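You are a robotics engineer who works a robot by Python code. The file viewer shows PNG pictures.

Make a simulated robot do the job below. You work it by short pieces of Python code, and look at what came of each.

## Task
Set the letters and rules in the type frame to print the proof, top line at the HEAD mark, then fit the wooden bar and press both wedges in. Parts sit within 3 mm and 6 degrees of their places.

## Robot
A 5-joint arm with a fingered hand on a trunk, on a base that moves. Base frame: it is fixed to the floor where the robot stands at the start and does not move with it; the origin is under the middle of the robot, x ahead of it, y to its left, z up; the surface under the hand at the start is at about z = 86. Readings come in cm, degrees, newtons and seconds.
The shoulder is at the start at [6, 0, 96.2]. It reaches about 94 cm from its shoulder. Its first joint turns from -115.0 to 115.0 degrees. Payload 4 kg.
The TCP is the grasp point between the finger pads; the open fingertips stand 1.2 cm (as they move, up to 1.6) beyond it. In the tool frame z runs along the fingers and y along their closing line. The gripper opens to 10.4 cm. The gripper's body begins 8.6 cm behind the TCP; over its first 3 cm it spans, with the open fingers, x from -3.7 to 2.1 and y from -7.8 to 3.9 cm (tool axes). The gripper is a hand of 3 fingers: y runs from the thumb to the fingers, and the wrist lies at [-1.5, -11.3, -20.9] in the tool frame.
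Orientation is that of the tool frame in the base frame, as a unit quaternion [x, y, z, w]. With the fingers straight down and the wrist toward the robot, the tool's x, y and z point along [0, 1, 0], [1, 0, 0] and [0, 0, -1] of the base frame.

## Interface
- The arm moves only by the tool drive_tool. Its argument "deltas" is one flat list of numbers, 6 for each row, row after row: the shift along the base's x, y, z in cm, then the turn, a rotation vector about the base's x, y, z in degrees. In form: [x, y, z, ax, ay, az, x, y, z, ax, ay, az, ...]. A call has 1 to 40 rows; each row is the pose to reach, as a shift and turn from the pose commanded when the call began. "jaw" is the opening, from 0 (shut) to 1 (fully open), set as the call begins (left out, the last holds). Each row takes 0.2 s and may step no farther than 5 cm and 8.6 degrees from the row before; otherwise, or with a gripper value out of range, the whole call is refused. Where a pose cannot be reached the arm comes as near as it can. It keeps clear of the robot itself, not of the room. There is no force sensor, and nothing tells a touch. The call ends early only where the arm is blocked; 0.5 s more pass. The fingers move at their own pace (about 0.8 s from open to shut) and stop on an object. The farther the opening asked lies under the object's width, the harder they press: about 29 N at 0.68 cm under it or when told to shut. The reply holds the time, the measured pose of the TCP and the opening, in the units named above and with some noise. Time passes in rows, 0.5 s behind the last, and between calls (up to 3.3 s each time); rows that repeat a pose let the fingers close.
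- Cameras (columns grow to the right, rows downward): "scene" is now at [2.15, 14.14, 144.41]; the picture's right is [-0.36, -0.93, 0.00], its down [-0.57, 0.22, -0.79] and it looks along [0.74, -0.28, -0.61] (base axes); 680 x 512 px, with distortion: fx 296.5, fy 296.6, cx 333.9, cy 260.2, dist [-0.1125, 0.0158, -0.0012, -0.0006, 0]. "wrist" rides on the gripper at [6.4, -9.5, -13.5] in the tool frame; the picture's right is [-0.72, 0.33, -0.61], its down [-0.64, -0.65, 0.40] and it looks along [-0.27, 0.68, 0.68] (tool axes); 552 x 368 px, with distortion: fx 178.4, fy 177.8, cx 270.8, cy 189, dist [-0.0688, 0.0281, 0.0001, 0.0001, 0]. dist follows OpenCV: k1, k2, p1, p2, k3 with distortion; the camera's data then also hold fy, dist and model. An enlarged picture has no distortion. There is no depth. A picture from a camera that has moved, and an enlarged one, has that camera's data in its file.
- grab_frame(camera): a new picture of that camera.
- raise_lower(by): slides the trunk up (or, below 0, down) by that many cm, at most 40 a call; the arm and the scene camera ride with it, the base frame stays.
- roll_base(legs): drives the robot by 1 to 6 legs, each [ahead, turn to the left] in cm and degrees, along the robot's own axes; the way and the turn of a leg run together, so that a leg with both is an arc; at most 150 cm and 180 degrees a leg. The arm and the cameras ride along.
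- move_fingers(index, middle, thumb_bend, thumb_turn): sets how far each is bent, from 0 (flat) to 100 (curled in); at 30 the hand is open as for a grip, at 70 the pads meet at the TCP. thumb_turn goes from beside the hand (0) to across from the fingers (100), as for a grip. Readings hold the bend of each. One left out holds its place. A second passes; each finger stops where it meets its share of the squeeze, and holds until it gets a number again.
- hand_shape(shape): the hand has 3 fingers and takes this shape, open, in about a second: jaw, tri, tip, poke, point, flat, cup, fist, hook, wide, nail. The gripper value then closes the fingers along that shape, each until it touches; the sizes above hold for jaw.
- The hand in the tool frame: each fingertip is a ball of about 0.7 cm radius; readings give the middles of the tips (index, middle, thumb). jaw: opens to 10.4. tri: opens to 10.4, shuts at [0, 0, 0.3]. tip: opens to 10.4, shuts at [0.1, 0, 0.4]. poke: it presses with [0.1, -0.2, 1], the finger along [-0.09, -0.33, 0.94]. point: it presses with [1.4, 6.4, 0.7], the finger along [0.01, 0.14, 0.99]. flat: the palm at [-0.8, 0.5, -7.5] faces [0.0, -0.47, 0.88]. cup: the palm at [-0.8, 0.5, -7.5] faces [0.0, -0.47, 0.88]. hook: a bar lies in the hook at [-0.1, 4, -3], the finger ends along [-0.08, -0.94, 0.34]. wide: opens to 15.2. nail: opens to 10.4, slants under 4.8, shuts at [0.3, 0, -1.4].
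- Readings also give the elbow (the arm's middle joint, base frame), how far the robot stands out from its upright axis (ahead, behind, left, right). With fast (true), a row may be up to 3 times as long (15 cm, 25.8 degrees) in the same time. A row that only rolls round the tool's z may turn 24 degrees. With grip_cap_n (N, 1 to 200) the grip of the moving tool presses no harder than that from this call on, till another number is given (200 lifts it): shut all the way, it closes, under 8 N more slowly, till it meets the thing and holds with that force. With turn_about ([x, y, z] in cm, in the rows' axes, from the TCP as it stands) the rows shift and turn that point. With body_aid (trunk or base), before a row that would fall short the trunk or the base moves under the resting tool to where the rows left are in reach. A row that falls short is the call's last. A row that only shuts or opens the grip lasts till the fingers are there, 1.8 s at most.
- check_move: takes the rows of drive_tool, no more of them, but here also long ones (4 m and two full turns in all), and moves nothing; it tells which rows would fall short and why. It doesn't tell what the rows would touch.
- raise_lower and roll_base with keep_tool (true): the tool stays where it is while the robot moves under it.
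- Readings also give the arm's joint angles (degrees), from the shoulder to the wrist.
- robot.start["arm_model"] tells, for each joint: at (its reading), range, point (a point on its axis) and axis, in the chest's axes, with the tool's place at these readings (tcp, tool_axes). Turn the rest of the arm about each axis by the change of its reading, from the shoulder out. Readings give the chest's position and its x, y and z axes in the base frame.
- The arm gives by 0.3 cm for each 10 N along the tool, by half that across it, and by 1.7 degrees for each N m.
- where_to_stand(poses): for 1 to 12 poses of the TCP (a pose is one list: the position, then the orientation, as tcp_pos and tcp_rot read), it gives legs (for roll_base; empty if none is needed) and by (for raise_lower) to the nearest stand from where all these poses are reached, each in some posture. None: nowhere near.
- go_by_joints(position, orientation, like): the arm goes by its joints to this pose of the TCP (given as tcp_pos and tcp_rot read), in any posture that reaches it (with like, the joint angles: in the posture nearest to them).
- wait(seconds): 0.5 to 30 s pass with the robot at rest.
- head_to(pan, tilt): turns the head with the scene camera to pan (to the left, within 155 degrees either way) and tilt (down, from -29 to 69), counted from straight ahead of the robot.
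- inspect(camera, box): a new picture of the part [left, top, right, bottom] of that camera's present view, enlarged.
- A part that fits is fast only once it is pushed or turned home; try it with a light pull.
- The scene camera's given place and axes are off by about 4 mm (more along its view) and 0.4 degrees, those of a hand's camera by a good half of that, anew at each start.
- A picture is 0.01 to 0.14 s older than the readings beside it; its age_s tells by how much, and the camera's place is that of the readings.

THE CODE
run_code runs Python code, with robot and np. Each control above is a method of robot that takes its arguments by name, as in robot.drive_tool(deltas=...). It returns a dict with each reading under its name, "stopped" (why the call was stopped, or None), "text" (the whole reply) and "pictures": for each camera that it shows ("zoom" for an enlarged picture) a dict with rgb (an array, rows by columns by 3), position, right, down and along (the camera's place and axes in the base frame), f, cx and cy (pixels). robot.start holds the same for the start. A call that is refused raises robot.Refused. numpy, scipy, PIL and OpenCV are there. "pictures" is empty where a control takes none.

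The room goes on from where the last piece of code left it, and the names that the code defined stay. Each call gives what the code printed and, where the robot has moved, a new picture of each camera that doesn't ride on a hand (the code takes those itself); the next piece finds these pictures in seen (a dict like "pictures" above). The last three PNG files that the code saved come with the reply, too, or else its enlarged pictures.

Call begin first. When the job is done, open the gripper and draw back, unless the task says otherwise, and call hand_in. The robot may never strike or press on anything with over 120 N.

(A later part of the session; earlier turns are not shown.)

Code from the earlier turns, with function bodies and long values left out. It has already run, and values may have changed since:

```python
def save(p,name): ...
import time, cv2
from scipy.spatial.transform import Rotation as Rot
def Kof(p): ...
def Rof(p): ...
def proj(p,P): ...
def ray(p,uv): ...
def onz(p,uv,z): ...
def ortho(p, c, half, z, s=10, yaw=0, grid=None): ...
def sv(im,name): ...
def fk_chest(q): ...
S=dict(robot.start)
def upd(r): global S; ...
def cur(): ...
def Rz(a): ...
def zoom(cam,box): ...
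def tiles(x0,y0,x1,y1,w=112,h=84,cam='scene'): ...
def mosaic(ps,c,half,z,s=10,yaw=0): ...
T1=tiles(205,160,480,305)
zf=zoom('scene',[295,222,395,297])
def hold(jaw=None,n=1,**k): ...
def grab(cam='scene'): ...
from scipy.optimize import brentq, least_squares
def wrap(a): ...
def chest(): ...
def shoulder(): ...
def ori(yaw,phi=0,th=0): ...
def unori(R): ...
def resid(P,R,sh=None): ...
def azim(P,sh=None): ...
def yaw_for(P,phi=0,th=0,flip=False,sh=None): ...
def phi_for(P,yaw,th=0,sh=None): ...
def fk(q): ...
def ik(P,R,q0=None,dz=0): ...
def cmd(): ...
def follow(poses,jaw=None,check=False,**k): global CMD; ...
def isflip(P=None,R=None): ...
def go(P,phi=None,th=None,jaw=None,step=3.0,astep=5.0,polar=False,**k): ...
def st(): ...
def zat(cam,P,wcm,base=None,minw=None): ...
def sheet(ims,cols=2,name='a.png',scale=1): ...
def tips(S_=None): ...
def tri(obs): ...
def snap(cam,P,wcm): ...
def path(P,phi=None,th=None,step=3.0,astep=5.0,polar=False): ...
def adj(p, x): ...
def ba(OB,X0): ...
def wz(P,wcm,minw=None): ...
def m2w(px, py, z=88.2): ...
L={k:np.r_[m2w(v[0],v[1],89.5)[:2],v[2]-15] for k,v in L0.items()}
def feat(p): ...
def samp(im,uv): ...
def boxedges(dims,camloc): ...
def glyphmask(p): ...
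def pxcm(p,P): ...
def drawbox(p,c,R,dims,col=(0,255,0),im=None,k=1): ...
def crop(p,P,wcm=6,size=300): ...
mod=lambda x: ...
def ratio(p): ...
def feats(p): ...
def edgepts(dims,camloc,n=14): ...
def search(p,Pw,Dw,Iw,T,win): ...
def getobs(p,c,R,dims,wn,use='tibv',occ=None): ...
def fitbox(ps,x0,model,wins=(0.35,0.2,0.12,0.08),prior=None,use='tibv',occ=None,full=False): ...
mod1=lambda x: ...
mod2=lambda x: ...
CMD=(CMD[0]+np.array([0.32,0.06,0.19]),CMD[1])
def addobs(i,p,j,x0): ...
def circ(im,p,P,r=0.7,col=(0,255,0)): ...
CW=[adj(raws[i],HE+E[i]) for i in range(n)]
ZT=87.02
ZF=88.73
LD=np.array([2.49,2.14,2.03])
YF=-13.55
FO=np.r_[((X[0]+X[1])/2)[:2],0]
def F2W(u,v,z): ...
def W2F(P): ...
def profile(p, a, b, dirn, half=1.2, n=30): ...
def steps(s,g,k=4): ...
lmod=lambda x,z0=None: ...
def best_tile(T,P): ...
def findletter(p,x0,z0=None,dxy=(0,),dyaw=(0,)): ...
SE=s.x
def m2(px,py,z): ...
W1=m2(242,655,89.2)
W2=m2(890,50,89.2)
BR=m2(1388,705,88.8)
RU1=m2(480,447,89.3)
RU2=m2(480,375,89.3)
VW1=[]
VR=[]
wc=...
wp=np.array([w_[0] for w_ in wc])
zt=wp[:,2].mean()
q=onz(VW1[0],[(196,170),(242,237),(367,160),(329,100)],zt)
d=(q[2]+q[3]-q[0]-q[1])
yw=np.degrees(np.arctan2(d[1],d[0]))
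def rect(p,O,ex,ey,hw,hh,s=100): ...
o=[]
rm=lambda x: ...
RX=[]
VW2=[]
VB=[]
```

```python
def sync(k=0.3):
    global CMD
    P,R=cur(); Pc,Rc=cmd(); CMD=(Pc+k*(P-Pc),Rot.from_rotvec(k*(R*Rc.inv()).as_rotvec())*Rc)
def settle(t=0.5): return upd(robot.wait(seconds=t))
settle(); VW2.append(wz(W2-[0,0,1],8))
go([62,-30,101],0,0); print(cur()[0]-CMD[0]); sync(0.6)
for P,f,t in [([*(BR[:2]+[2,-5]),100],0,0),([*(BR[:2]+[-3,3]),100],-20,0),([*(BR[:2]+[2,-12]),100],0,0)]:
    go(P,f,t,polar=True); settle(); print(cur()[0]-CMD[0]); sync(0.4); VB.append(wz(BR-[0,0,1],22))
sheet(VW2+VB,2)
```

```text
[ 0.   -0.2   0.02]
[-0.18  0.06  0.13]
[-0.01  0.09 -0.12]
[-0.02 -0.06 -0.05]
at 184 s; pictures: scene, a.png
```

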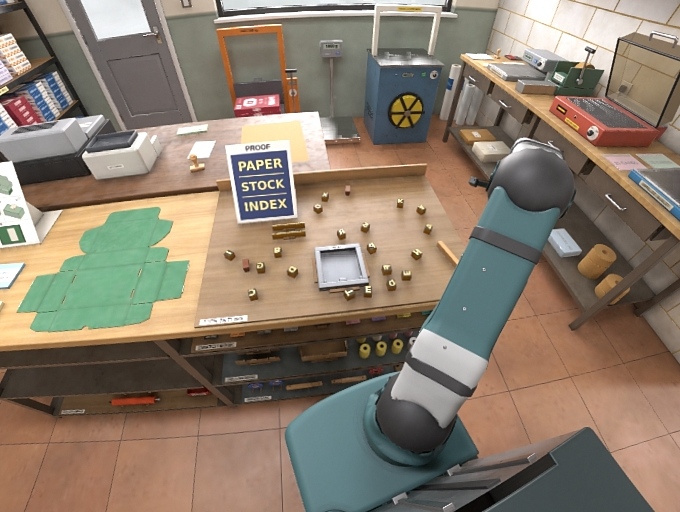

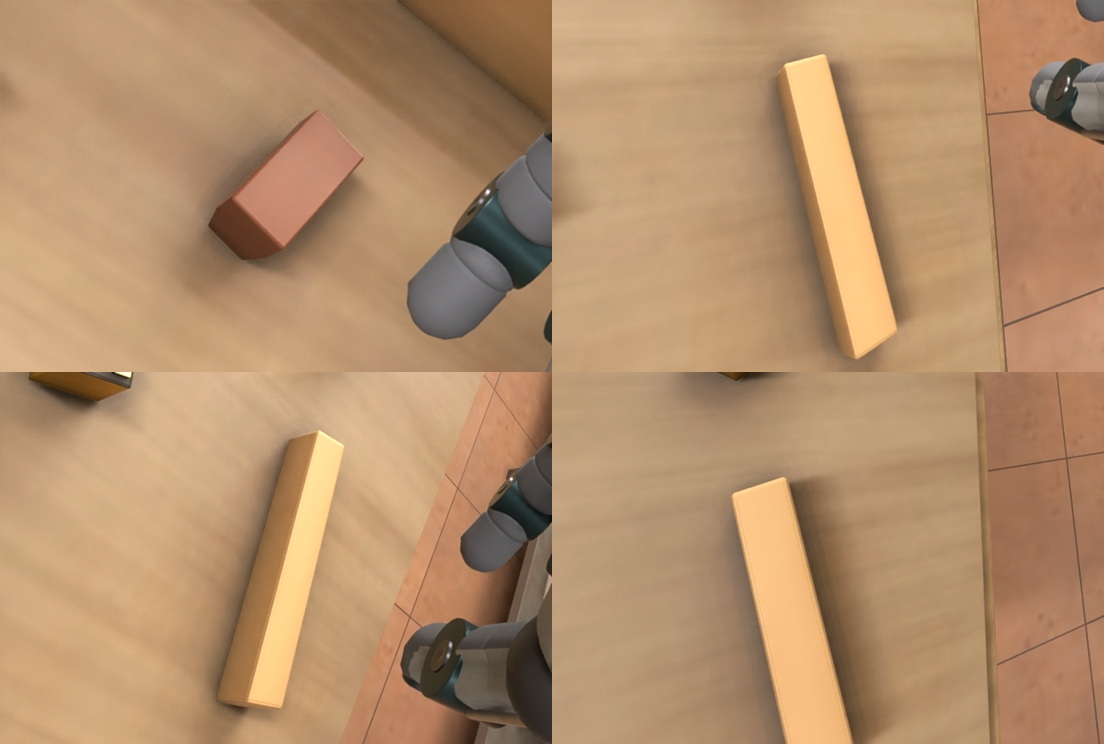

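```python
a=tri([(VB[0],(232,66)),(VB[1],(319,59)),(VB[2],(180,122))]); b=tri([(VB[0],(273,54)),(VB[1],(344,76)),(VB[2],(234,105))])
c=tri([(VB[0],(304,359)),(VB[1],(248,333))]); d=tri([(VB[0],(345,331)),(VB[1],(282,337))])
for x in (a,b,c,d): print(x)
zb_=np.mean([x[0][2] for x in (a,b,c,d)])
for p,uv in ((VB[0],[(232,66),(273,54),(345,331),(304,359)]),(VB[1],[(319,59),(344,76),(282,337),(248,333)])):
    q=onz(p,uv,zb_); dd=q[0]+q[1]-q[2]-q[3]; print(np.linalg.norm(q-np.roll(q,1,0),axis=1),q.mean(0),np.degrees(np.arctan2(dd[1],dd[0])))
print('foot',onz(VB[1],[(289,69),(218,329)],ZT))
q=onz(VW2[0],[(232,198),(283,249),(364,159),(317,110)],89.13); dd=q[2]+q[3]-q[0]-q[1]; print(np.linalg.norm(q-np.roll(q,1,0),axis=1),q.mean(0),np.degrees(np.arctan2(dd[1],dd[0])))
W2X=np.r_[q.mean(0)[:2],np.degrees(np.arctan2(dd[1],dd[0]))]; W1X=np.array([62.66,19.89,-7.6])
```

```text
(array([ 49.58, -39.7 ,  88.93]), [0.11, 0.04, 0.07])
(array([ 49.63, -41.25,  88.86]), [0.05, 0.01, 0.04])
(array([ 38.67, -40.04,  88.94]), [0.02, 0.02])
(array([ 38.78, -41.49,  89.02]), [0.01, 0.01])
[10.79  1.54 10.83  1.49] [ 44.12 -40.61  88.94] 1.7338161851276357
[10.97  1.5  10.81  1.5 ] [ 44.16 -40.62  88.94] 1.904798853947011
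foot [[ 49.54 -39.72  87.02]
 [ 38.74 -40.15  87.02]]
[3.48 1.74 3.49 1.77] [ 85.52 -22.97  89.13] -25.06979187480979
at 184 s; pictures: none, as the robot has not moved
```

```python
BRX=np.array([44.14,-40.62,1.8])
G0=np.array([0.02,0,0.38])
def pinch():
    P,R=cmd(); return P+R.apply(G0)
def tcp_for(C,phi=0,th=0,flip=None):
    flip=isflip() if flip is None else flip
    P=np.array(C,float)
    for _ in range(3):
        y=yaw_for(P,phi,th,flip); P=np.array(C)-ori(y,phi,th).apply(G0)
    return P,y
def phiC(C,yaw,th=0):
    P=np.array(C,float)
    for _ in range(3):
        f=phi_for(P,yaw,th); P=np.array(C)-ori(yaw,f,th).apply(G0)
    return f
def goC(C,phi=None,th=None,**k):
    y0,f0,t0=unori(cmd()[1]); phi=f0 if phi is None else phi; th=t0 if th is None else th
    return go(tcp_for(C,phi,th)[0],phi,th,**k)
def J(w): return float(np.clip(w/10.4,0,1))
def seeletter(x0,z0=None,wcm=8,**k):
    p=wz([x0[0],x0[1],(ZT if z0 is None else z0)+1.2],wcm); x,q=findletter(p,x0,z0,**k)
    return x,q,drawbox(crop(p,[*x[:2],(ZT if z0 is None else z0)+1.3],7,300),*lmod(x,z0))
HG=1.45
x=L['R']; C=np.r_[x[:2],ZT+HG]; f=phiC(C,x[2]); print('phi',f,'level yaw',tcp_for(C,0)[1])
goC([55,-25,100],0,0,jaw=J(4.2),polar=True); goC(C+[0,0,4.5],f,0); settle(); sync()
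x,q,im1=seeletter(x); print(x,q); C=np.r_[x[:2],ZT+HG]; f=phiC(C,x[2])
goC(C,f,step=1.5); settle(); x2,q,im2=seeletter(x); print(x2,q, tips(), cur()[0]-CMD[0])
sheet([im1,im2,wz(C,10)],3)
```

```text
phi -11.63065071059086 level yaw -13.078446968524219
[ 64.37 -11.96   2.79] 0.8796296296296297
[ 64.37 -11.96   2.79] 0.0 [[ 67.32 -11.91  88.44]
 [ 63.97 -11.96  93.61]
 [ 61.55 -12.12  88.56]] [ 0.08 -0.04 -0.01]
at 191 s; pictures: scene, a.png
```

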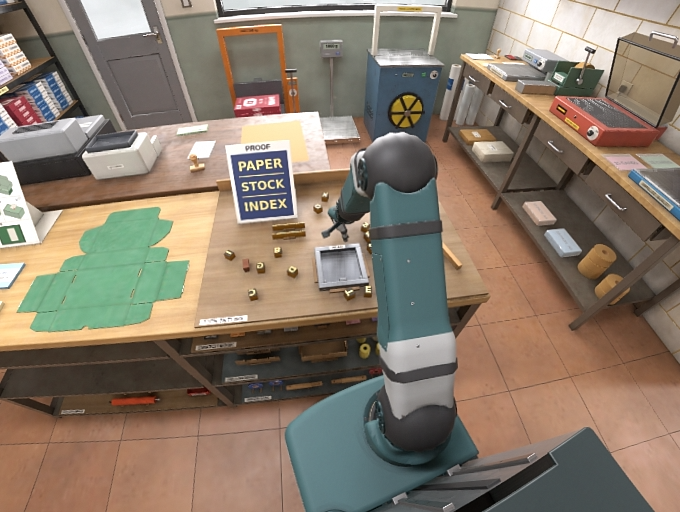

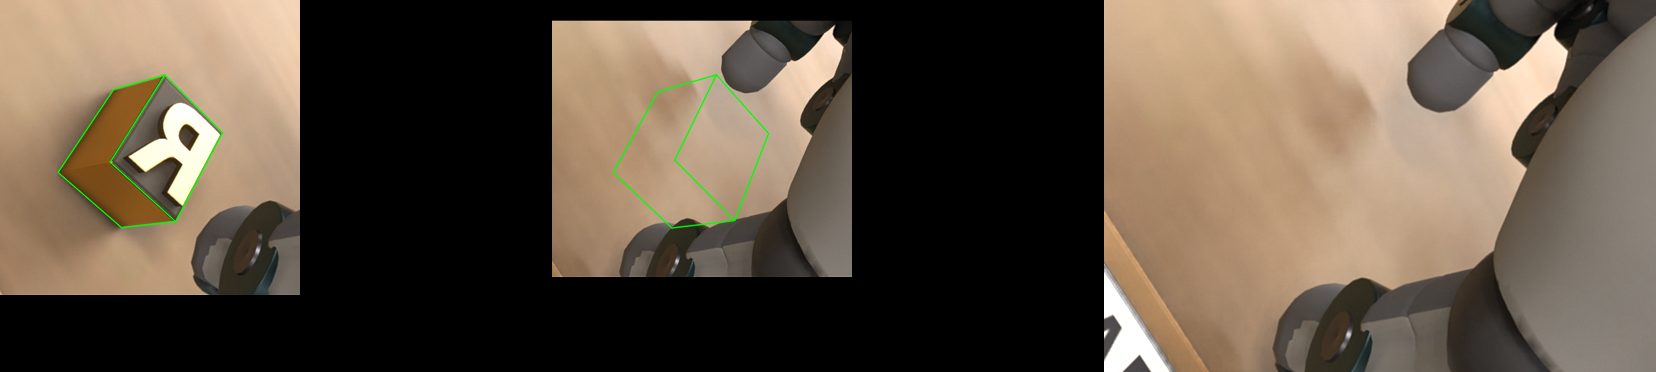

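```python
st(); print(S['text'])
w=grab('wrist'); sheet([w,zat('scene',C,30)],2)
```

```text
tcp [ 64.45 -11.94  88.84] ypt [  2.86 -11.2    0.12] grip 4.08 q [11.8, 37.5, 0.0, 105.3, 0.0, -1.1, -18.5] chest [-0.02, 0.07, 111.15] base [0.01, -0.3, 0.2]
t: 190.7
tcp_pos: [64.45, -11.94, 88.84]
tcp_rot: [0.686, 0.721, -0.068, 0.07]
grip_width: 4.08
shape: tip
bend: [54.0, 93.0, 55.0, 100.0]
fingertips: [[-0.03, 2.87, 0.41], [-0.92, -0.49, -4.68], [0.02, -2.9, 0.29]]
joint angles: [11.8, 37.5, 0.0, 105.3, 0.0, -1.1, -18.5]
elbow: [28.97, -4.73, 135.58]
trunk travel left (down, up): [-62.5, 36.5]
robot x, y, heading: [0.01, -0.3, 0.2]
stands out: [69.5, 28.6, 32.6, 32.6]
chest position: [-0.02, 0.07, 111.15]
chest axes: [[1.0, 0.0, 0.0], [0.0, 1.0, 0.0], [0.0, 0.0, 1.0]]
head pan, tilt: [-21.0, 50.1]
at 191 s; pictures: a.png
```

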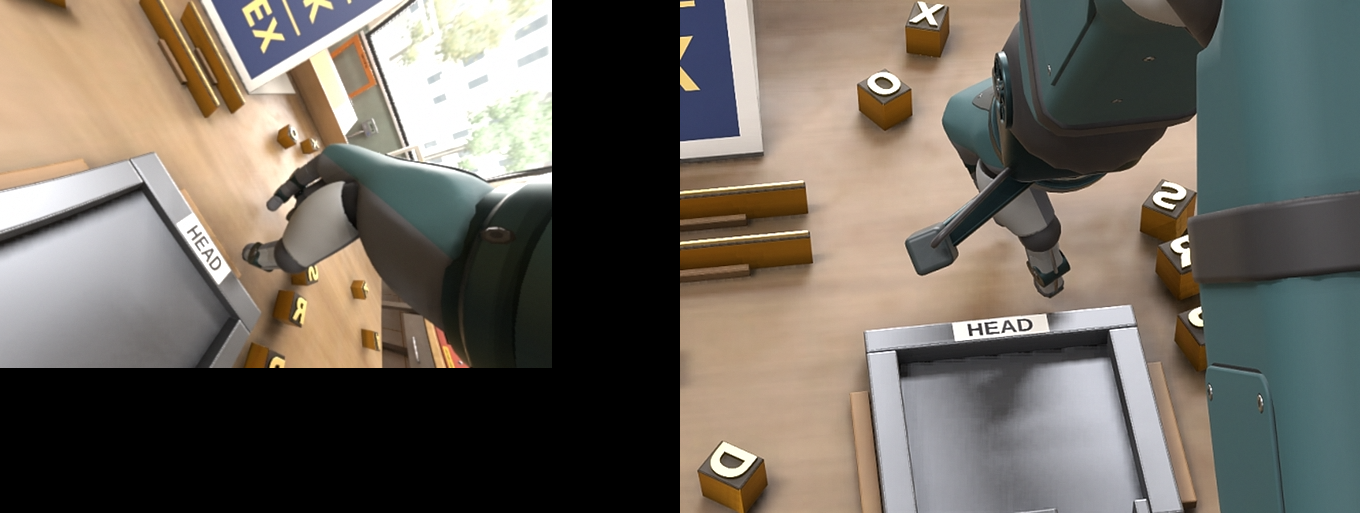

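```python
goC(C+[0,0,8],step=1.5); settle()
p=wz([60,-19,88],22); save(p,'b.png')
goC([50,-12,100],0,0); goC([30,-42,104],0,0,polar=True); settle(); sync()
def survey(c=(63,-10),half=(30,42),name='a.png',s=14):
    b=grab(); cs=[np.r_[np.array(c)+Rz(YF).apply([a*half[0],bb*half[1],0])[:2],88] for a in (-1,0,1) for bb in (-1,0,1)]
    uv=proj(b,np.array(cs)); lo=np.maximum(uv.min(0),0); hi=np.minimum(uv.max(0),[679,511])
    T=[adj(p,SE) for p in tiles(lo[0],lo[1],max(hi[0],lo[0]+113),max(hi[1],lo[1]+85))]
    if name: sv(mosaic(T,c,half,ZT+2.1,s=s,yaw=YF),name)
    return T
T2=survey()
for k,v in L.items():
    x,q=findletter(best_tile(T2,[*v[:2],88.3]),v); print(k,x-v,round(q,2))
```

```text
X [-0.   -0.02 -0.08] 0.83
O [ 0.   -0.02  0.18] 0.82
K [-0.03 -0.02 -0.12] 0.66
A [-0.03 -0.01  0.16] 0.9
S [ 0.   -0.02 -0.01] 0.81
R [0. 0. 0.] 0.0
P1 [-0.03 -0.01  0.02] 0.58
P2 [ 0.   -0.03 -0.01] 0.76
I [-0.01 -0.03  0.06] 0.95
D [-0.01 -0.04 -0.11] 0.81
N [ 0.01 -0.02 -0.09] 0.81
E1 [ 0.01 -0.02  0.14] 0.93
E2 [-0.01 -0.03 -0.14] 0.72
C [ 0.01 -0.03  0.01] 0.68
T [-0.01 -0.02  0.  ] 0.77
B [-0.01 -0.04 -0.03] 0.77
G [-0.01 -0.03  0.06] 0.85
F [ 0.   -0.01  0.04] 0.92
Q [-0.02  0.   -0.1 ] 0.89
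at 198 s; pictures: scene, b.png, a.png
```

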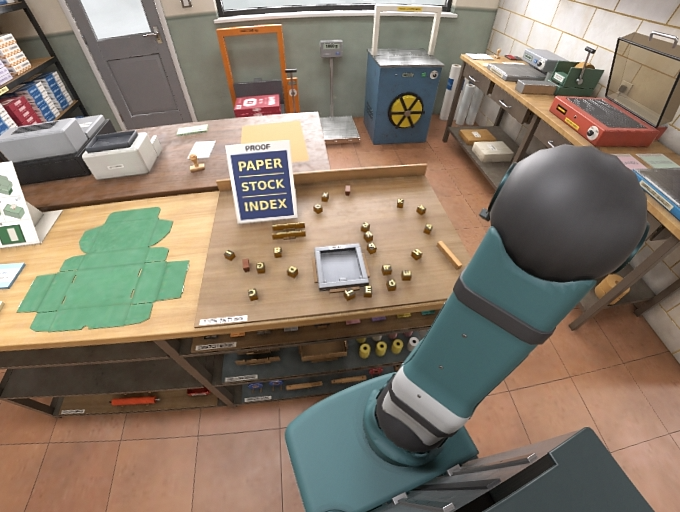

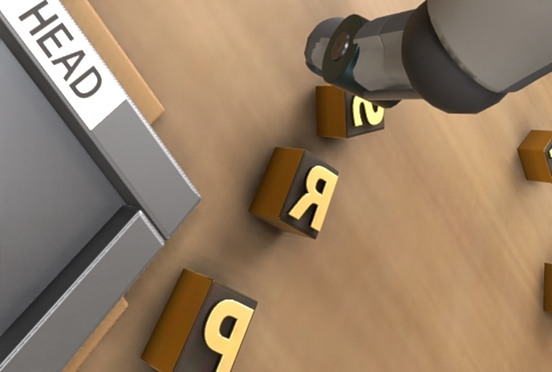

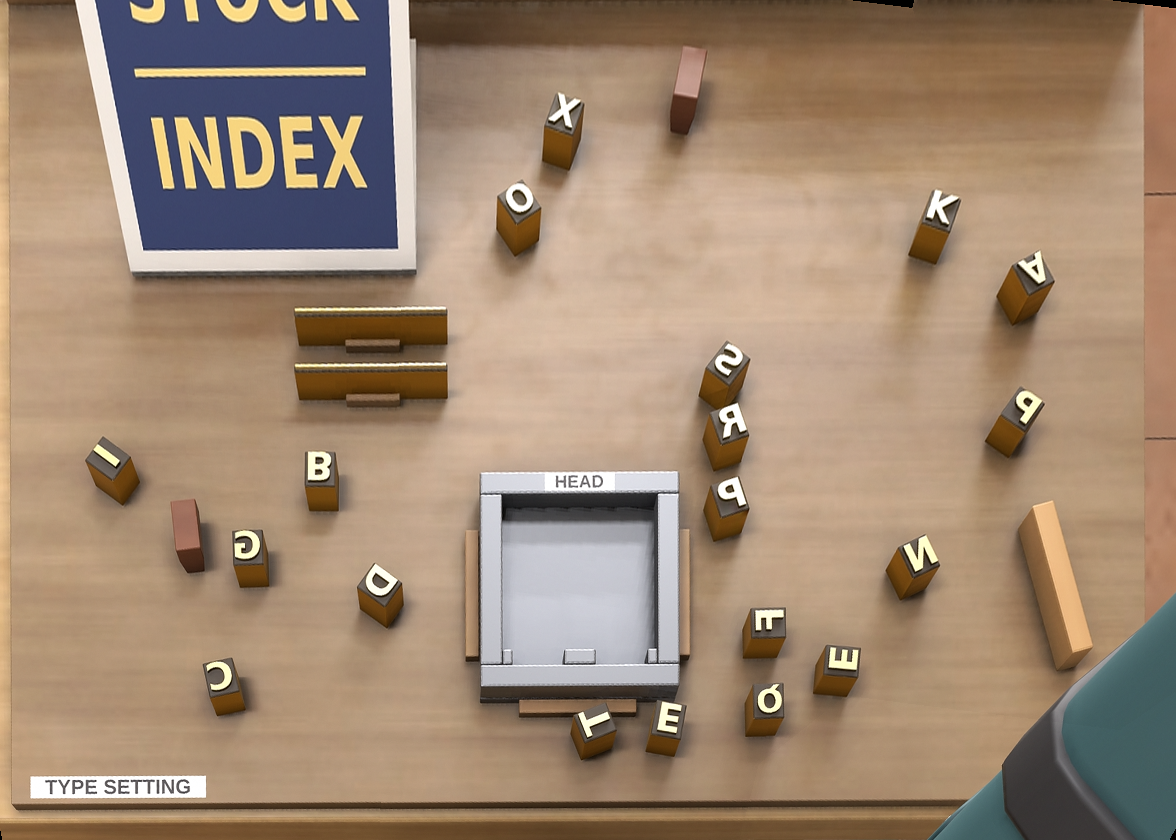

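```python
c=F2W(4.7,-10.7,0); x,q=findletter(best_tile(T2,[*c[:2],88.3]),[c[0],c[1],3],dxy=(0,.4,-.4)); print('R',x,q); L['R']=x
ZS=95.0  # travel height of the pinch centre
def travel(C,phi=0,th=0,jaw=None,z=None):
    z=ZS if z is None else z
    c=pinch()
    if c[2]<z-0.3: goC([c[0],c[1],z],step=2.0)
    goC([C[0],C[1],z],phi,th,jaw=jaw,polar=True,step=3.5)
def approach(k,dyaw=0,open_=3.9,h=HG,z0=None,hov=4.3):
    z0=ZT if z0 is None else z0
    x=L[k]; C=np.r_[x[:2],z0+h]; f=phiC(C,x[2]+dyaw)
    travel(C,f,0,jaw=J(open_)); goC(C+[0,0,hov],f,0); settle(); sync()
    x1,q,im1=seeletter(x,z0)
    if q<0.55 or np.linalg.norm(x1[:2]-x[:2])>0.7: sv(im1,'a.png'); raise RuntimeError(f'not found {x1} {q}')
    L[k]=x=x1; C=np.r_[x[:2],z0+h]; f=phiC(C,x[2]+dyaw)
    goC(C+[0,0,1.6],f,step=1.5); goC(C,f,step=0.8)
    x2,q2,im2=seeletter(x,z0); print(k,'hover',x,round(q,2),'down',x2-x,round(q2,2),'phi',round(f,1))
    if q2<0.45 or np.linalg.norm(x2[:2]-x[:2])>0.35: sv(im2,'a.png'); raise RuntimeError('moved')
    return im2
def grip(cap=6,n=3):
    r=hold(0,n,grip_cap_n=cap); print('grip',S['grip_width'],S['fingertips']); return r
def inhand(x,z=None,R_=None,dims=None,wcm=8,use='tibv'):
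    # x: (x,y,yaw), z: top height; full 6-dof fit
    dims=LD if dims is None else dims
    c0=np.r_[x[:2],z]; Rb=Rz(x[2]) if R_ is None else R_
    p=wz(c0-[0,0,1],wcm)
    m=lambda y:(c0+y[:3],Rot.from_rotvec(np.radians(y[3:6]))*Rb,dims)
    y,q=fitbox([p],np.zeros(6),m,wins=(0.5,0.3,0.15,0.08),prior=lambda y:np.r_[y[:3]/0.3,y[3:]/10],use=use)
    c,R,_=m(y); return c,R,q,drawbox(crop(p,c-[0,0,1],7,300),c,R,dims),p
im=approach('P2'); grip(5)
c,R,q,im2,p=inhand(L['P2'],ZT+LD[2]); print(c,R.as_euler('ZYX',degrees=True),q)
sheet([im,im2],2)
```

```text
R [ 60.42 -19.79   5.81] 0.7592592592592593
P2 hover [ 55.28 -18.6    4.39] 0.76 down [-0.13  0.22 -1.04] 0.64 phi -20.0
grip 2.01 [[-0.03, 1.83, 0.38], [-0.81, -0.29, -5.45], [-0.05, -1.84, 0.26]]
[ 55.3  -18.65  88.88] [ 3.61  0.11 -0.08] 0.5
at 207 s; pictures: scene, a.png
```

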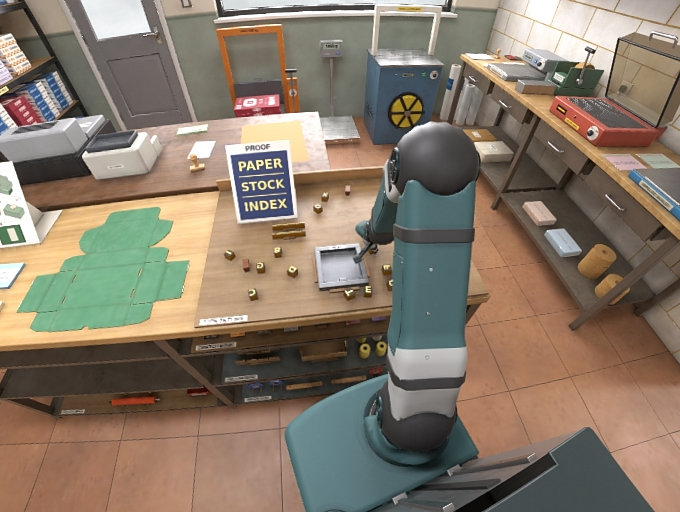

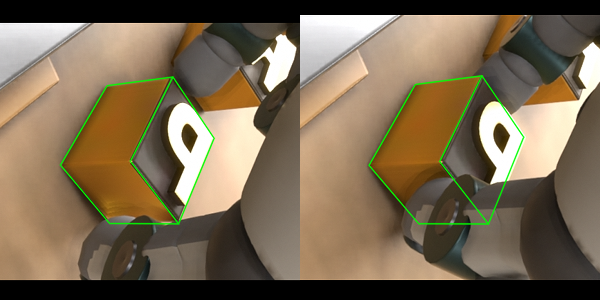

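```python
def totool(c,R,p=None):
    P,Rt=cur(); return Rt.inv().apply(c-P),Rt.inv()*R
def fromtool(H):
    P,Rt=cur(); return P+Rt.apply(H[0]),Rt*H[1]
def look(H,dims=None,**k):
    c,R=fromtool(H); c,R,q,im,p=inhand(c,c[2],R,dims,**k)
    print('  part',c,'ypr',R.as_euler('ZYX',degrees=True),'q',round(q,2),'grip',S['grip_width']); return totool(c,R),q,im
H=totool(c,R); SG=F2W(8,-1,ZT+HG); f=unori(cmd()[1])[1]; ims=[]
goC(pinch()+[0,0,2],step=0.8); H,q,im=look(H); ims.append(im)
travel(SG,f); goC(SG+[0,0,1.0],step=2); settle(); sync(); H,q,im=look(H); ims.append(im)
goC(SG,step=0.5); H,q,im=look(H); ims.append(im)
hold(0,1,grip_cap_n=3)
for df in (7,14):
    goC(SG,f+df,astep=3); H,q,im=look(H); ims.append(im); print(unori(cmd()[1]))
sheet(ims,5)
```

```text
part [ 55.29 -18.65  90.66] ypr [ 4.61 -0.12  0.73] q 0.46 grip 2.05
  part [ 65.68 -11.3   89.77] ypr [14.71 -0.12  0.57] q 0.5 grip 2.05
  part [ 65.95 -11.3   88.81] ypr [14.75  0.09 -0.18] q 0.5 grip 2.09
  part [ 65.92 -11.27  88.7 ] ypr [ 7.5  -0.    0.08] q 0.48 grip 2.21
(np.float64(5.929135099354977), np.float64(-13.041489992782282), np.float64(-0.07790059678719395))
  part [ 65.65 -11.13  89.05] ypr [-1.54 -0.39 -0.03] q 0.56 grip 2.21
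(np.float64(-3.4913175048667595), np.float64(-6.041489992782285), np.float64(-0.07790059678719374))
at 216 s; pictures: scene, a.png
```

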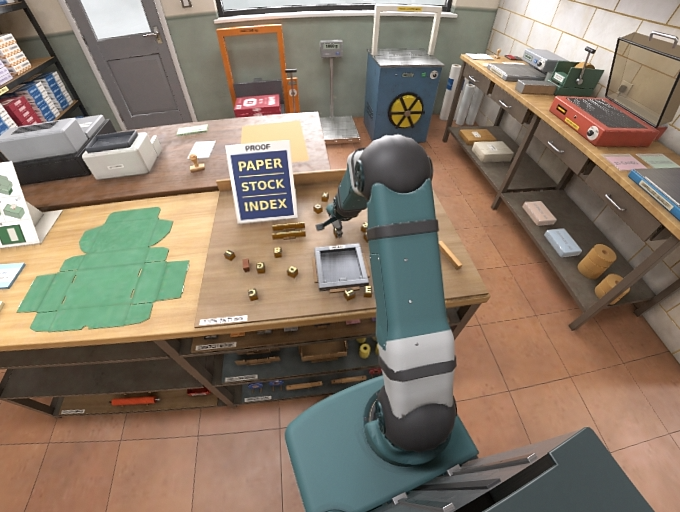

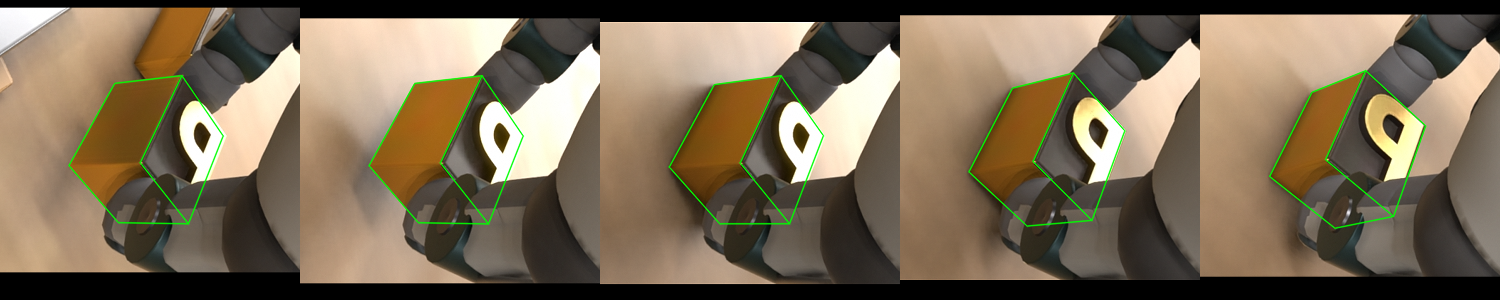

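```python
ZB=87.5
def slot_phi(u,v,yaw=None): return phiC(F2W(u,v,ZB+HG),YF if yaw is None else yaw)
def stage_yaw(C,u,v): return tcp_for(C,slot_phi(u,v))[1]
def twist(yaw,cap=3):
    C=pinch(); hold(0,1,grip_cap_n=cap) ; goC(C,phiC(C,yaw),astep=3.5)
def release(w=3.4,up=4.3):
    hold(J(w),3,grip_cap_n=10); c=pinch(); goC(c+[0,0,1.6],step=0.8); goC(c+[0,0,up],step=1.5)
yt=stage_yaw(SG,-3,-4.45); print('want',yt,slot_phi(-3,-4.45))
twist(yt-2); H,q,im=look(H); c,R=fromtool(H)
release(); settle(); x,q,im1=seeletter([c[0],c[1],R.as_euler('ZYX',degrees=True)[0]]); print(x,q); L['P2']=x
im2=approach('P2'); grip(5)
sheet([im,im1,im2],3)
```

```text
want -9.946349894884236 -1.4735832266150013
  part [ 65.8  -11.22  89.08] ypr [-10.53  -0.28  -0.04] q 0.57 grip 2.21
[ 65.99 -11.1  -10.74] 0.8888888888888888
P2 hover [ 65.77 -11.2  -10.79] 0.9 down [ 0.12  0.05 -0.18] 0.83 phi -0.9
grip 1.57 [[0.02, 1.71, 0.52], [-0.87, -0.37, -5.41], [0.02, -1.88, 0.26]]
at 227 s; pictures: scene, a.png
```

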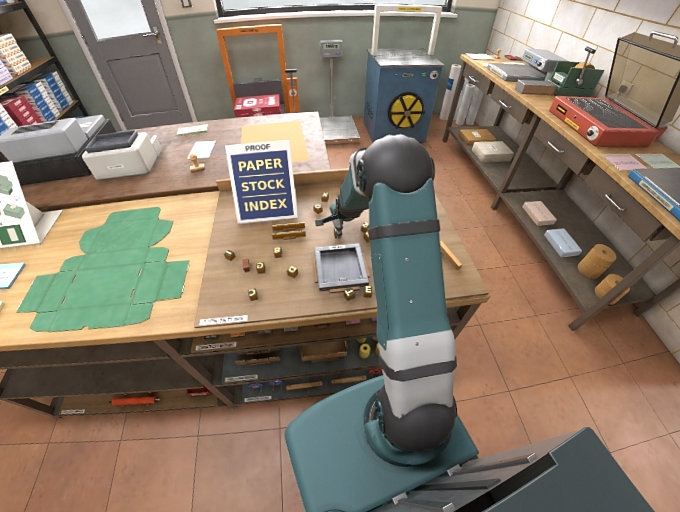

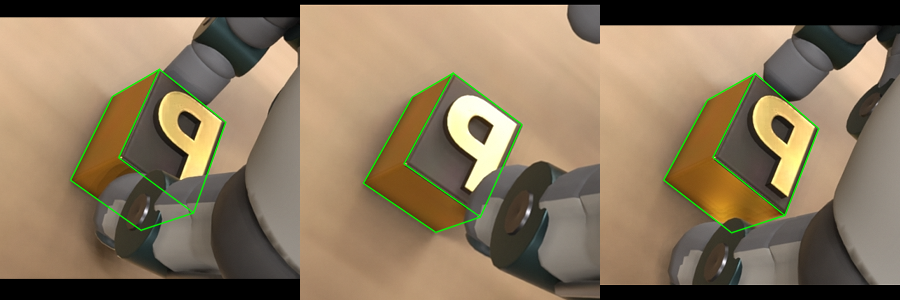

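```python
FD=dict(uh=1.5,uf=-13.68,vl=7.1,vr=-7.1)
def frame_obs(p,win=0.35,fd=None):
    fd=FD if fd is None else fd; z=ZF-0.08; cam=W2F(p['position']); E=[]
    if cam[0]<fd['uh']: E.append((0,(fd['uh'],-6.8,z),(fd['uh'],6.8,z),(1,0,0)))
    if cam[0]>fd['uf']: E.append((1,(fd['uf'],-6.8,z),(fd['uf'],6.8,z),(-1,0,0)))
    else: E+= [(1,(fd['uf'],s*4.6,ZT),(fd['uf'],s*6.8,ZT),(-1,0,0)) for s in (1,-1)] if False else []
    if cam[1]<fd['vl']+0.5: E.append((2,(-13.4,fd['vl'],z),(1.2,fd['vl'],z),(0,1,0)))
    if cam[1]>fd['vr']-0.5: E.append((3,(-13.4,fd['vr'],z),(1.2,fd['vr'],z),(0,-1,0)))
    A=[];O=[];D=[];K=[]
    for k,a,b,o in E:
        for P in np.linspace(a,b,50): A.append(P);O.append(o);D.append(np.subtract(b,a));K.append(k)
    A,O,D,K=map(np.array,(A,O,D,K)); Rf=Rz(YF); Pw=FO+Rf.apply(A)
    uv=proj(p,Pw); t=proj(p,Pw+0.001*Rf.apply(D))-uv; t/=np.linalg.norm(t,axis=1,keepdims=True)+1e-12; nr=np.c_[-t[:,1],t[:,0]]
    nr*=np.sign(((proj(p,Pw+0.01*Rf.apply(O))-uv)*nr).sum(1)+1e-12)[:,None]
    sc=p['f']/((Pw-p['position'])@p['along']); w=np.ceil(win*np.median(sc))+1; s=np.arange(-w-1,w+1.01,0.5); G=uv[:,None]+s[None,:,None]*nr[:,None]
    if 'wf' not in p:
        f=cv2.GaussianBlur(p['rgb'].astype(np.float32),(0,0),0.7); p['wf']=np.dstack([f[...,0]-f[...,2],f[...,0],f[...,1]])
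    F3=sum(samp(p['wf'],G+k*t[:,None]) for k in (-2,-1,0,1,2))/5; F=F3[...,0]
    g=F[:,2:]-F[:,:-2]; s=s[1:-1]; i=np.clip(g.argmax(1),1,len(s)-2); k=np.arange(len(uv)); a,b,c=g[k,i-1],g[k,i],g[k,i+1]
    den=np.minimum(a-2*b+c,-1e-6); e=uv+(s[i]+np.clip(0.5*(a-c)/den,-1,1)*0.5)[:,None]*nr
    Fi=samp(p['wf'],e-4*nr);Fo=samp(p['wf'],e+3*nr); H,W=p['rgb'].shape[:2]
    ok=(uv[:,0]>6)&(uv[:,0]<W-7)&(uv[:,1]>6)&(uv[:,1]<H-7)&(b>5)&(Fi[:,0]<12)&(Fo[:,0]>25)&(Fi[:,1]>60)&(sc>0)
    return A[ok],e[ok],nr[ok],sc[ok],K[ok]
def locate(p,sp=0.12,sr=0.1,verbose=False):
    x=np.zeros(6)
    for win in (max(0.4,3*sp),0.15):
        A,e,nr,sc,K=frame_obs(adj(p,x) if False else dict(adj(p,x)),win); Pw=FO+Rz(YF).apply(A) if len(A) else None
        if len(A)<10: return x,[0,0,0,0]
        s=least_squares(lambda x:np.r_[((proj(adj(p,x),Pw)-e)*nr).sum(1)/sc/0.04,x[:3]/sp,x[3:]/sr],x,loss='cauchy',f_scale=2 if win>0.2 else 1); x=s.x
    good=np.abs(s.fun[:len(A)])<1.2
    return x,[int((good&(K==k)).sum()) for k in range(4)]
for i in range(11):
    A,e,nr,sc,K=frame_obs(CW[i]); P=W2F(onz(CW[i],e,ZF-0.08)); o=[]
    for k in range(4):
        m=K==k
        if m.sum()>12:
            a,b=(P[m,1],P[m,0]) if k<2 else (P[m,0]+6,P[m,1]); co=np.polyfit(a,b,1); gd=np.abs(np.polyval(co,a)-b)<0.05; co=np.polyfit(a[gd],b[gd],1) if gd.sum()>5 else co
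            o.append((k,int(gd.sum()),round(float(co[1]),2),round(float(np.degrees(co[0])*(-1 if k<2 else 1)),2)))
    print(i,o)
for p in (adj(zf,SE),best_tile(T2,F2W(-6,0,88))): print(locate(p))
```

```text
0 [(0, 44, 1.72, 0.1), (2, 34, 7.14, 0.12), (3, 19, -7.18, 0.17)]
1 [(0, 45, 1.72, 0.11), (2, 28, 7.17, 0.19), (3, 26, -7.17, 0.16)]
2 [(0, 50, 1.72, 0.12), (2, 35, 7.18, 0.15), (3, 38, -7.15, 0.09)]
3 [(0, 41, 1.78, 0.02), (2, 38, 7.15, 0.2), (3, 26, -7.22, 0.15)]
4 [(0, 42, 1.69, 0.09), (2, 28, 7.21, 0.15), (3, 38, -7.14, 0.16)]
5 [(0, 46, 1.77, 0.25), (2, 22, 7.2, 0.17), (3, 40, -7.15, 0.27)]
6 [(0, 43, 1.78, 0.02), (2, 35, 7.19, 0.18), (3, 21, -7.17, 0.11)]
7 [(0, 24, 1.68, 0.0), (2, 18, 7.29, 0.31)]
8 [(0, 49, 1.69, 0.09), (2, 20, 7.19, 0.04)]
9 [(0, 50, 1.69, 0.19), (2, 41, 7.13, 0.16), (3, 43, -7.16, 0.14)]
10 [(0, 50, 1.67, 0.2), (2, 25, 7.17, 0.13), (3, 34, -7.18, 0.2)]
(array([-0.02,  0.05,  0.01, -0.05, -0.01,  0.24]), [50, 0, 0, 40])
(array([-0.02,  0.05,  0.  , -0.06, -0.01,  0.21]), [50, 0, 0, 43])
at 227 s; pictures: none, as the robot has not moved
```

```python
YF=-13.40; FO=FO+Rz(YF).apply([0.1,0,0]); FD=dict(uh=1.60,uf=-13.8,vl=7.17,vr=-7.17)
def framecorr(wcm=26):
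    p=wz(F2W(-4,0,88.5),wcm); x,n=locate(p); return x,n,p
def lookF(H,dims=None,zk=None,tag='',use='tibv',wcm=8):
    # fit the held part, camera corrected on the frame; zk: known top height
    dims=LD if dims is None else dims
    xc,n,pw=framecorr(); c0,Rb=fromtool(H); p=adj(wz(c0-[0,0,1],wcm),xc)
    if zk is not None: c0=np.r_[c0[:2],zk]
    m=lambda y:(c0+y[:3],Rot.from_rotvec(np.radians(y[3:6]))*Rb,dims)
    y,q=fitbox([p],np.zeros(6),m,wins=(0.4,0.25,0.15,0.08),prior=lambda y:np.r_[y[:2]/0.3,y[2]/0.003,y[3:]/10],use=use)
    c,R,_=m(y); e=(Rz(-YF)*R).as_euler('ZYX',degrees=True); mid=W2F(c+R.apply([0,0,-dims[2]/2]))
    print(f' {tag} mid uvz',mid,'ypr',e,'q',round(q,2),'cam',xc[:3],n,'pinch',W2F(pinch()),'grip',S['grip_width'])
    return mid,e,q,drawbox(crop(p,c-[0,0,1],8,360),c,R,dims)
def held_model(k,h=HG,dims=None):
    dims=LD if dims is None else dims
    P,Rt=cmd(); C=pinch(); return Rt.inv().apply(np.r_[C[:2],C[2]-h+dims[2]]-P),Rt.inv()*Rz(L[k][2])
H=held_model('P2'); f=slot_phi(-3,-4.3)
goC(pinch()+[0,0,1.6],step=0.8); travel(F2W(-3.0,-4.2,0),f); goC(F2W(-3.0,-4.2,ZB+HG+2.6),step=2); settle(); sync()
mid,e,q,im=lookF(H,zk=ZB+2.6+LD[2],tag='hover'); sheet([im,framecorr()[2]],2)
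```

```text
hover mid uvz [-3.06 -4.12 91.12] ypr [ 0.34  1.04 -1.25] q 0.55 cam [ 0.08  0.11 -0.01] [44, 0, 35, 16] pinch [-2.94 -4.18 91.59] grip 1.56
at 231 s; pictures: scene, a.png
```

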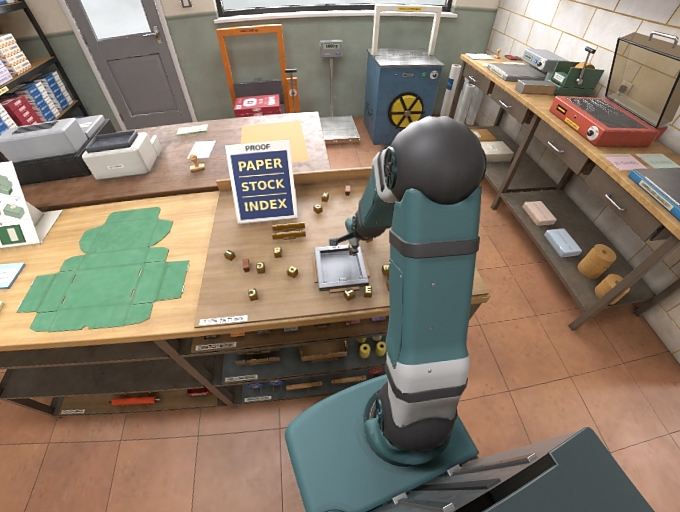

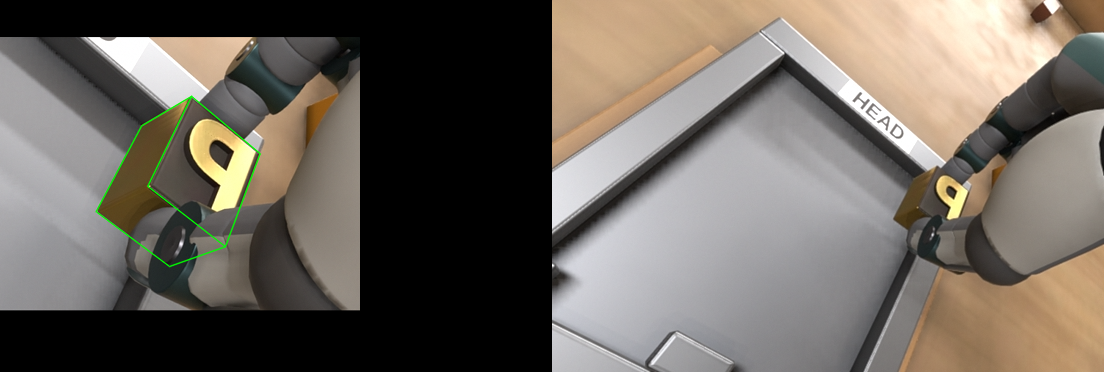

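```python
def shiftF(du=0,dv=0,dz=0,step=0.5,yaw=None):
    C=pinch()+Rz(YF).apply([du,dv,dz]); y=unori(cmd()[1])[0] if yaw is None else yaw
    return goC(C,phiC(C,y),step=step)
shiftF(dz=-2.0,step=0.8); shiftF(dz=ZB+HG-0.03-pinch()[2],step=0.3)
mid,e,q,im1=lookF(H,zk=ZB+LD[2],tag='down')
shiftF(dv=-4.60-mid[1],step=0.2)
mid,e,q,im2=lookF(H,zk=ZB+LD[2],tag='slid')
sheet([im1,im2],2)
```

```text
down mid uvz [-3.09 -4.19 88.52] ypr [0.39 0.32 0.25] q 0.56 cam [ 0.02 -0.06 -0.02] [43, 0, 35, 13] pinch [-2.94 -4.18 88.92] grip 1.56
 slid mid uvz [-3.13 -4.42 88.52] ypr [ 0.39 -0.04  0.34] q 0.58 cam [-0.15  0.01 -0.02] [43, 0, 35, 16] pinch [-2.94 -4.59 88.92] grip 1.56
at 234 s; pictures: scene, a.png
```

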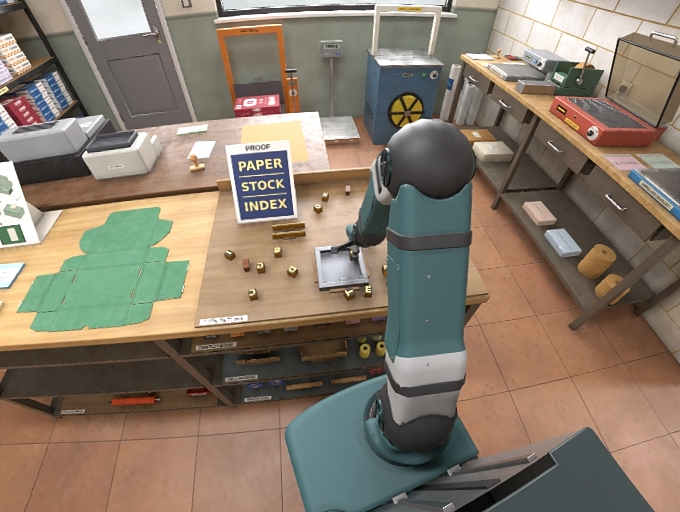

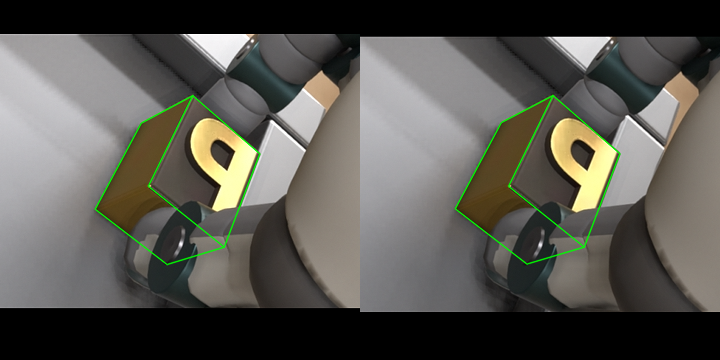

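```python
shiftF(dv=-0.15,step=0.2); mid,e,q,im1=lookF(H,zk=ZB+LD[2],tag='more')
shiftF(dv=+0.2,step=0.2); mid,e,q,im2=lookF(H,zk=ZB+LD[2],tag='back')
release(3.2)
def seeF(u,v,yaw=0,wcm=9,use='tibv',xc=None):
    if xc is None: xc,n,pw=framecorr()
    P=F2W(u,v,0); p=adj(wz(F2W(u,v,ZB+1.2),wcm),xc); m=lambda x:lmod(x,ZB)
    x,q=fitbox([p],[P[0],P[1],YF+yaw],m,wins=(0.35,0.2,0.12,0.08),use=use); r=np.r_[W2F([*x[:2],0])[:2],x[2]-YF]
    return r,q,drawbox(crop(p,[*x[:2],ZB+1.3],8,360),*m(x)),p
r,q,im3,p=seeF(mid[0],mid[1]); print(r,q)
sheet([im1,im3,ortho(p,F2W(-3,-4.4,0),(3,3),ZB+LD[2],s=60,yaw=YF)],3)
```

```text
more mid uvz [-3.15 -4.49 88.52] ypr [ 0.16 -0.07  0.41] q 0.56 cam [-0.05  0.04 -0.04] [43, 0, 35, 19] pinch [-2.94 -4.74 88.92] grip 1.56
 back mid uvz [-3.15 -4.5  88.52] ypr [-0.17 -0.17  0.41] q 0.57 cam [ 0.02  0.08 -0.05] [43, 0, 34, 19] pinch [-2.94 -4.54 88.92] grip 1.56
[-3.1  -4.5   0.05] 0.6851851851851852
at 239 s; pictures: scene, a.png
```

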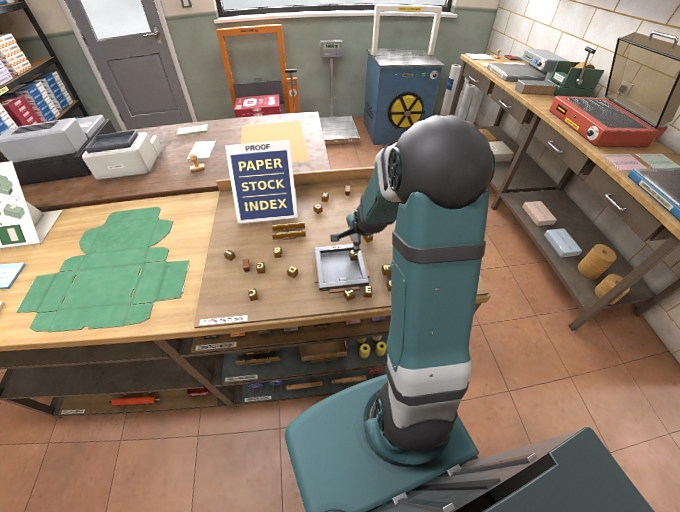

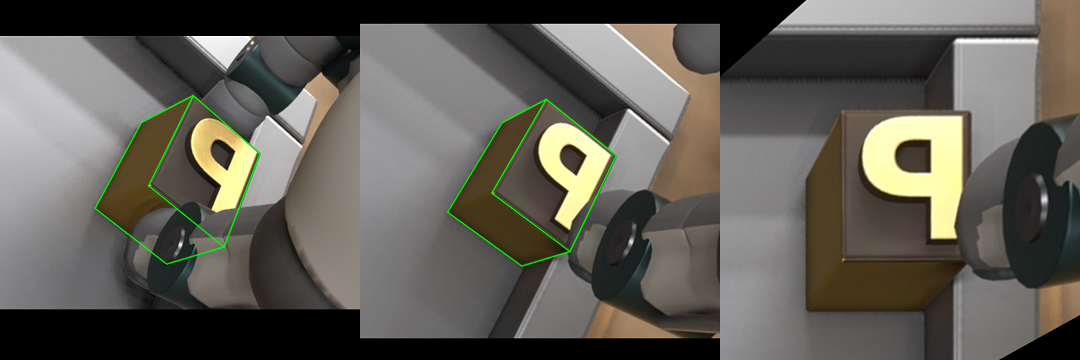

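```python
PLACED={'P2':r}
LOG=[]
def measure(k,z0=None,tol=0.7,phi=0,open_=3.9,hov=4.3,off=0.0):
    z0=ZT if z0 is None else z0
    x=L[k]; C=np.r_[x[:2],z0+HG]; c=pinch()
    if np.linalg.norm(c[:2]-C[:2])>1.5: travel(C,phi,0,jaw=J(open_))
    goC(C+[0,0,hov],phi,0,jaw=J(open_),astep=6); settle(); sync()
    x1,q,im1=seeletter(x,z0,dyaw=(0,8,-8)); LOG.append(im1)
    if q<0.55 or np.linalg.norm(x1[:2]-x[:2])>tol: sv(im1,'a.png'); raise RuntimeError(f'not found {k} {x} {x1} {q}')
    x1[2]=wrap(x1[2]); L[k]=x1; print(k,'at',x1,'q',round(q,2)); return x1
def descend(k,dyaw=0,open_=3.9,h=HG,z0=None,bias=0.0):
    z0=ZT if z0 is None else z0
    x=L[k]; C=np.r_[x[:2],z0+h]+Rz(x[2]+dyaw).apply([bias,0,0]); f=phiC(C,x[2]+dyaw)
    goC(C+[0,0,3.0],f,jaw=J(open_),astep=6); goC(C+[0,0,1.6],f,step=1.5); goC(C,f,step=0.8)
    x2,q2,im2=seeletter(x,z0); print('  down',x2-x,round(q2,2),'phi',round(f,1)); LOG.append(im2)
    if q2<0.3 or np.linalg.norm(x2[:2]-x[:2])>0.4: sv(im2,'a.png'); raise RuntimeError('moved')
def gap():
    t=np.array(S['fingertips']); return t[0,1]-t[2,1]-1.4
def grip(cap=5,n=3,want=None):
    hold(0,n,grip_cap_n=cap); g=gap(); print('  grip gap',round(g,2))
    if want is not None and abs(g-(want-0.3))>0.45: raise RuntimeError('bad grip')
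def level(C): return tcp_for(C,0)[1]
def face(k,C=None,want=0):
    # which pair of faces lies nearest to the wanted relative yaw
    x=L[k]; psi=wrap(x[2]-level(np.r_[x[:2],ZT+HG])); d=min((0,90,-90,180),key=lambda d:abs(wrap(psi+d-want))); return d,float(wrap(psi+d))
def carry(k,dyaw,T,h=HG):
    y0=unori(cmd()[1])[0]; goC(pinch()+[0,0,1.6],step=0.8); f=unori(cmd()[1])[1]
    travel(T,f); goC(np.r_[T[:2],ZT+h+1.0],step=2); sync(); goC(np.r_[T[:2],ZT+h-0.02],step=0.5)
    L[k]=np.r_[T[:2],wrap(L[k][2]+unori(cmd()[1])[0]-y0)]
    if gap()<1.2: raise RuntimeError('lost')
def twist_by(k,d):
    y0=unori(cmd()[1])[0]; twist(y0+d+np.sign(d)*min(1.5,abs(d))); L[k][2]=wrap(L[k][2]+d)
LOG=[]; measure('A'); d,psi=face('A'); print(d,psi); descend('A',d); grip(5,want=2.2); carry('A',d,SG)
print(L['A'], unori(cmd()[1])); LOG.append(wz(pinch(),10)); sheet(LOG,3)
```

```text
A at [  65.73  -43.51 -165.02] q 0.84
90 -37.72667281833307
  down [-0.09 -0.06 -0.55] 0.75 phi 33.2
  grip gap 1.84
[  65.82  -11.14 -140.21] (np.float64(-50.132379900107715), np.float64(33.1471873898371), np.float64(-0.024833760806061218))
at 257 s; pictures: scene, a.png
```

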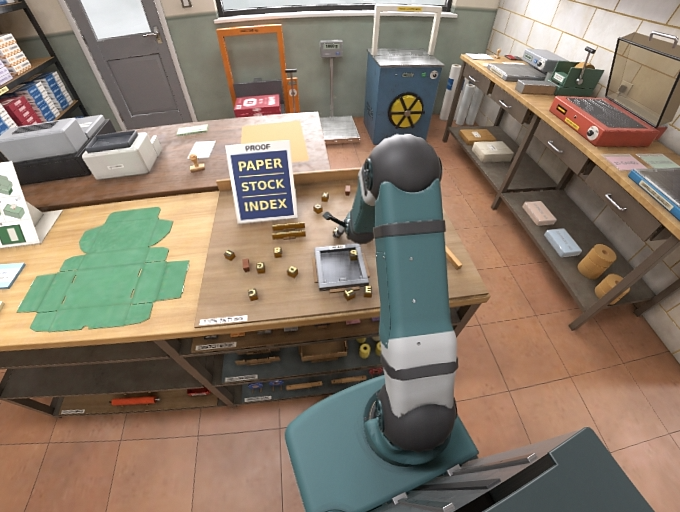

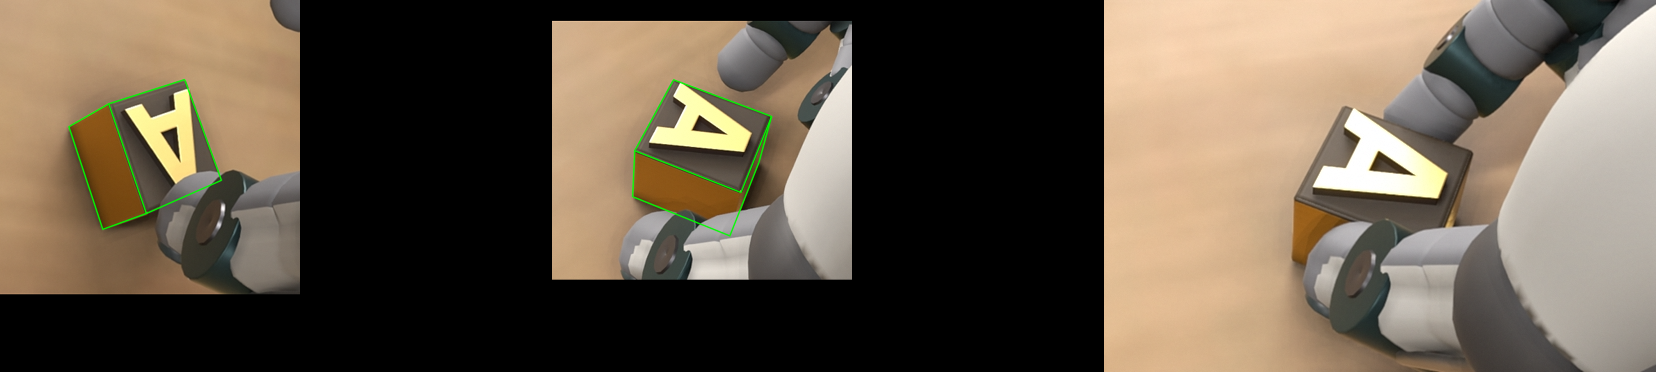

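```python
LOG=[]
y0=unori(cmd()[1])[0]; d=level(SG)+44-y0; print(d); twist_by('A',d); print(unori(cmd()[1])); st()
LOG.append(wz(pinch(),10)); z=zat('scene',pinch(),22); LOG.append(cv2.resize(z['rgb'],(494,372)))
release(3.6,3.0); measure('A'); sheet(LOG,3); print(face('A'))
```

```text
82.07720421192005
(np.float64(33.418322060775466), np.float64(-42.53092590738794), np.float64(-0.024833760806061218))
tcp [ 65.49 -11.01  88.86] ypt [ 33.55 -42.5    0.08] grip 1.93 q [8.4, 38.6, 0.0, 114.7, 0.0, -27.1, -56.8] chest [-0.01, 0.08, 111.16] base [0.01, -0.3, 0.2]
A at [ 65.44 -10.99 -60.02] q 0.69
(90, 41.98161457962499)
at 270 s; pictures: scene, a.png
```

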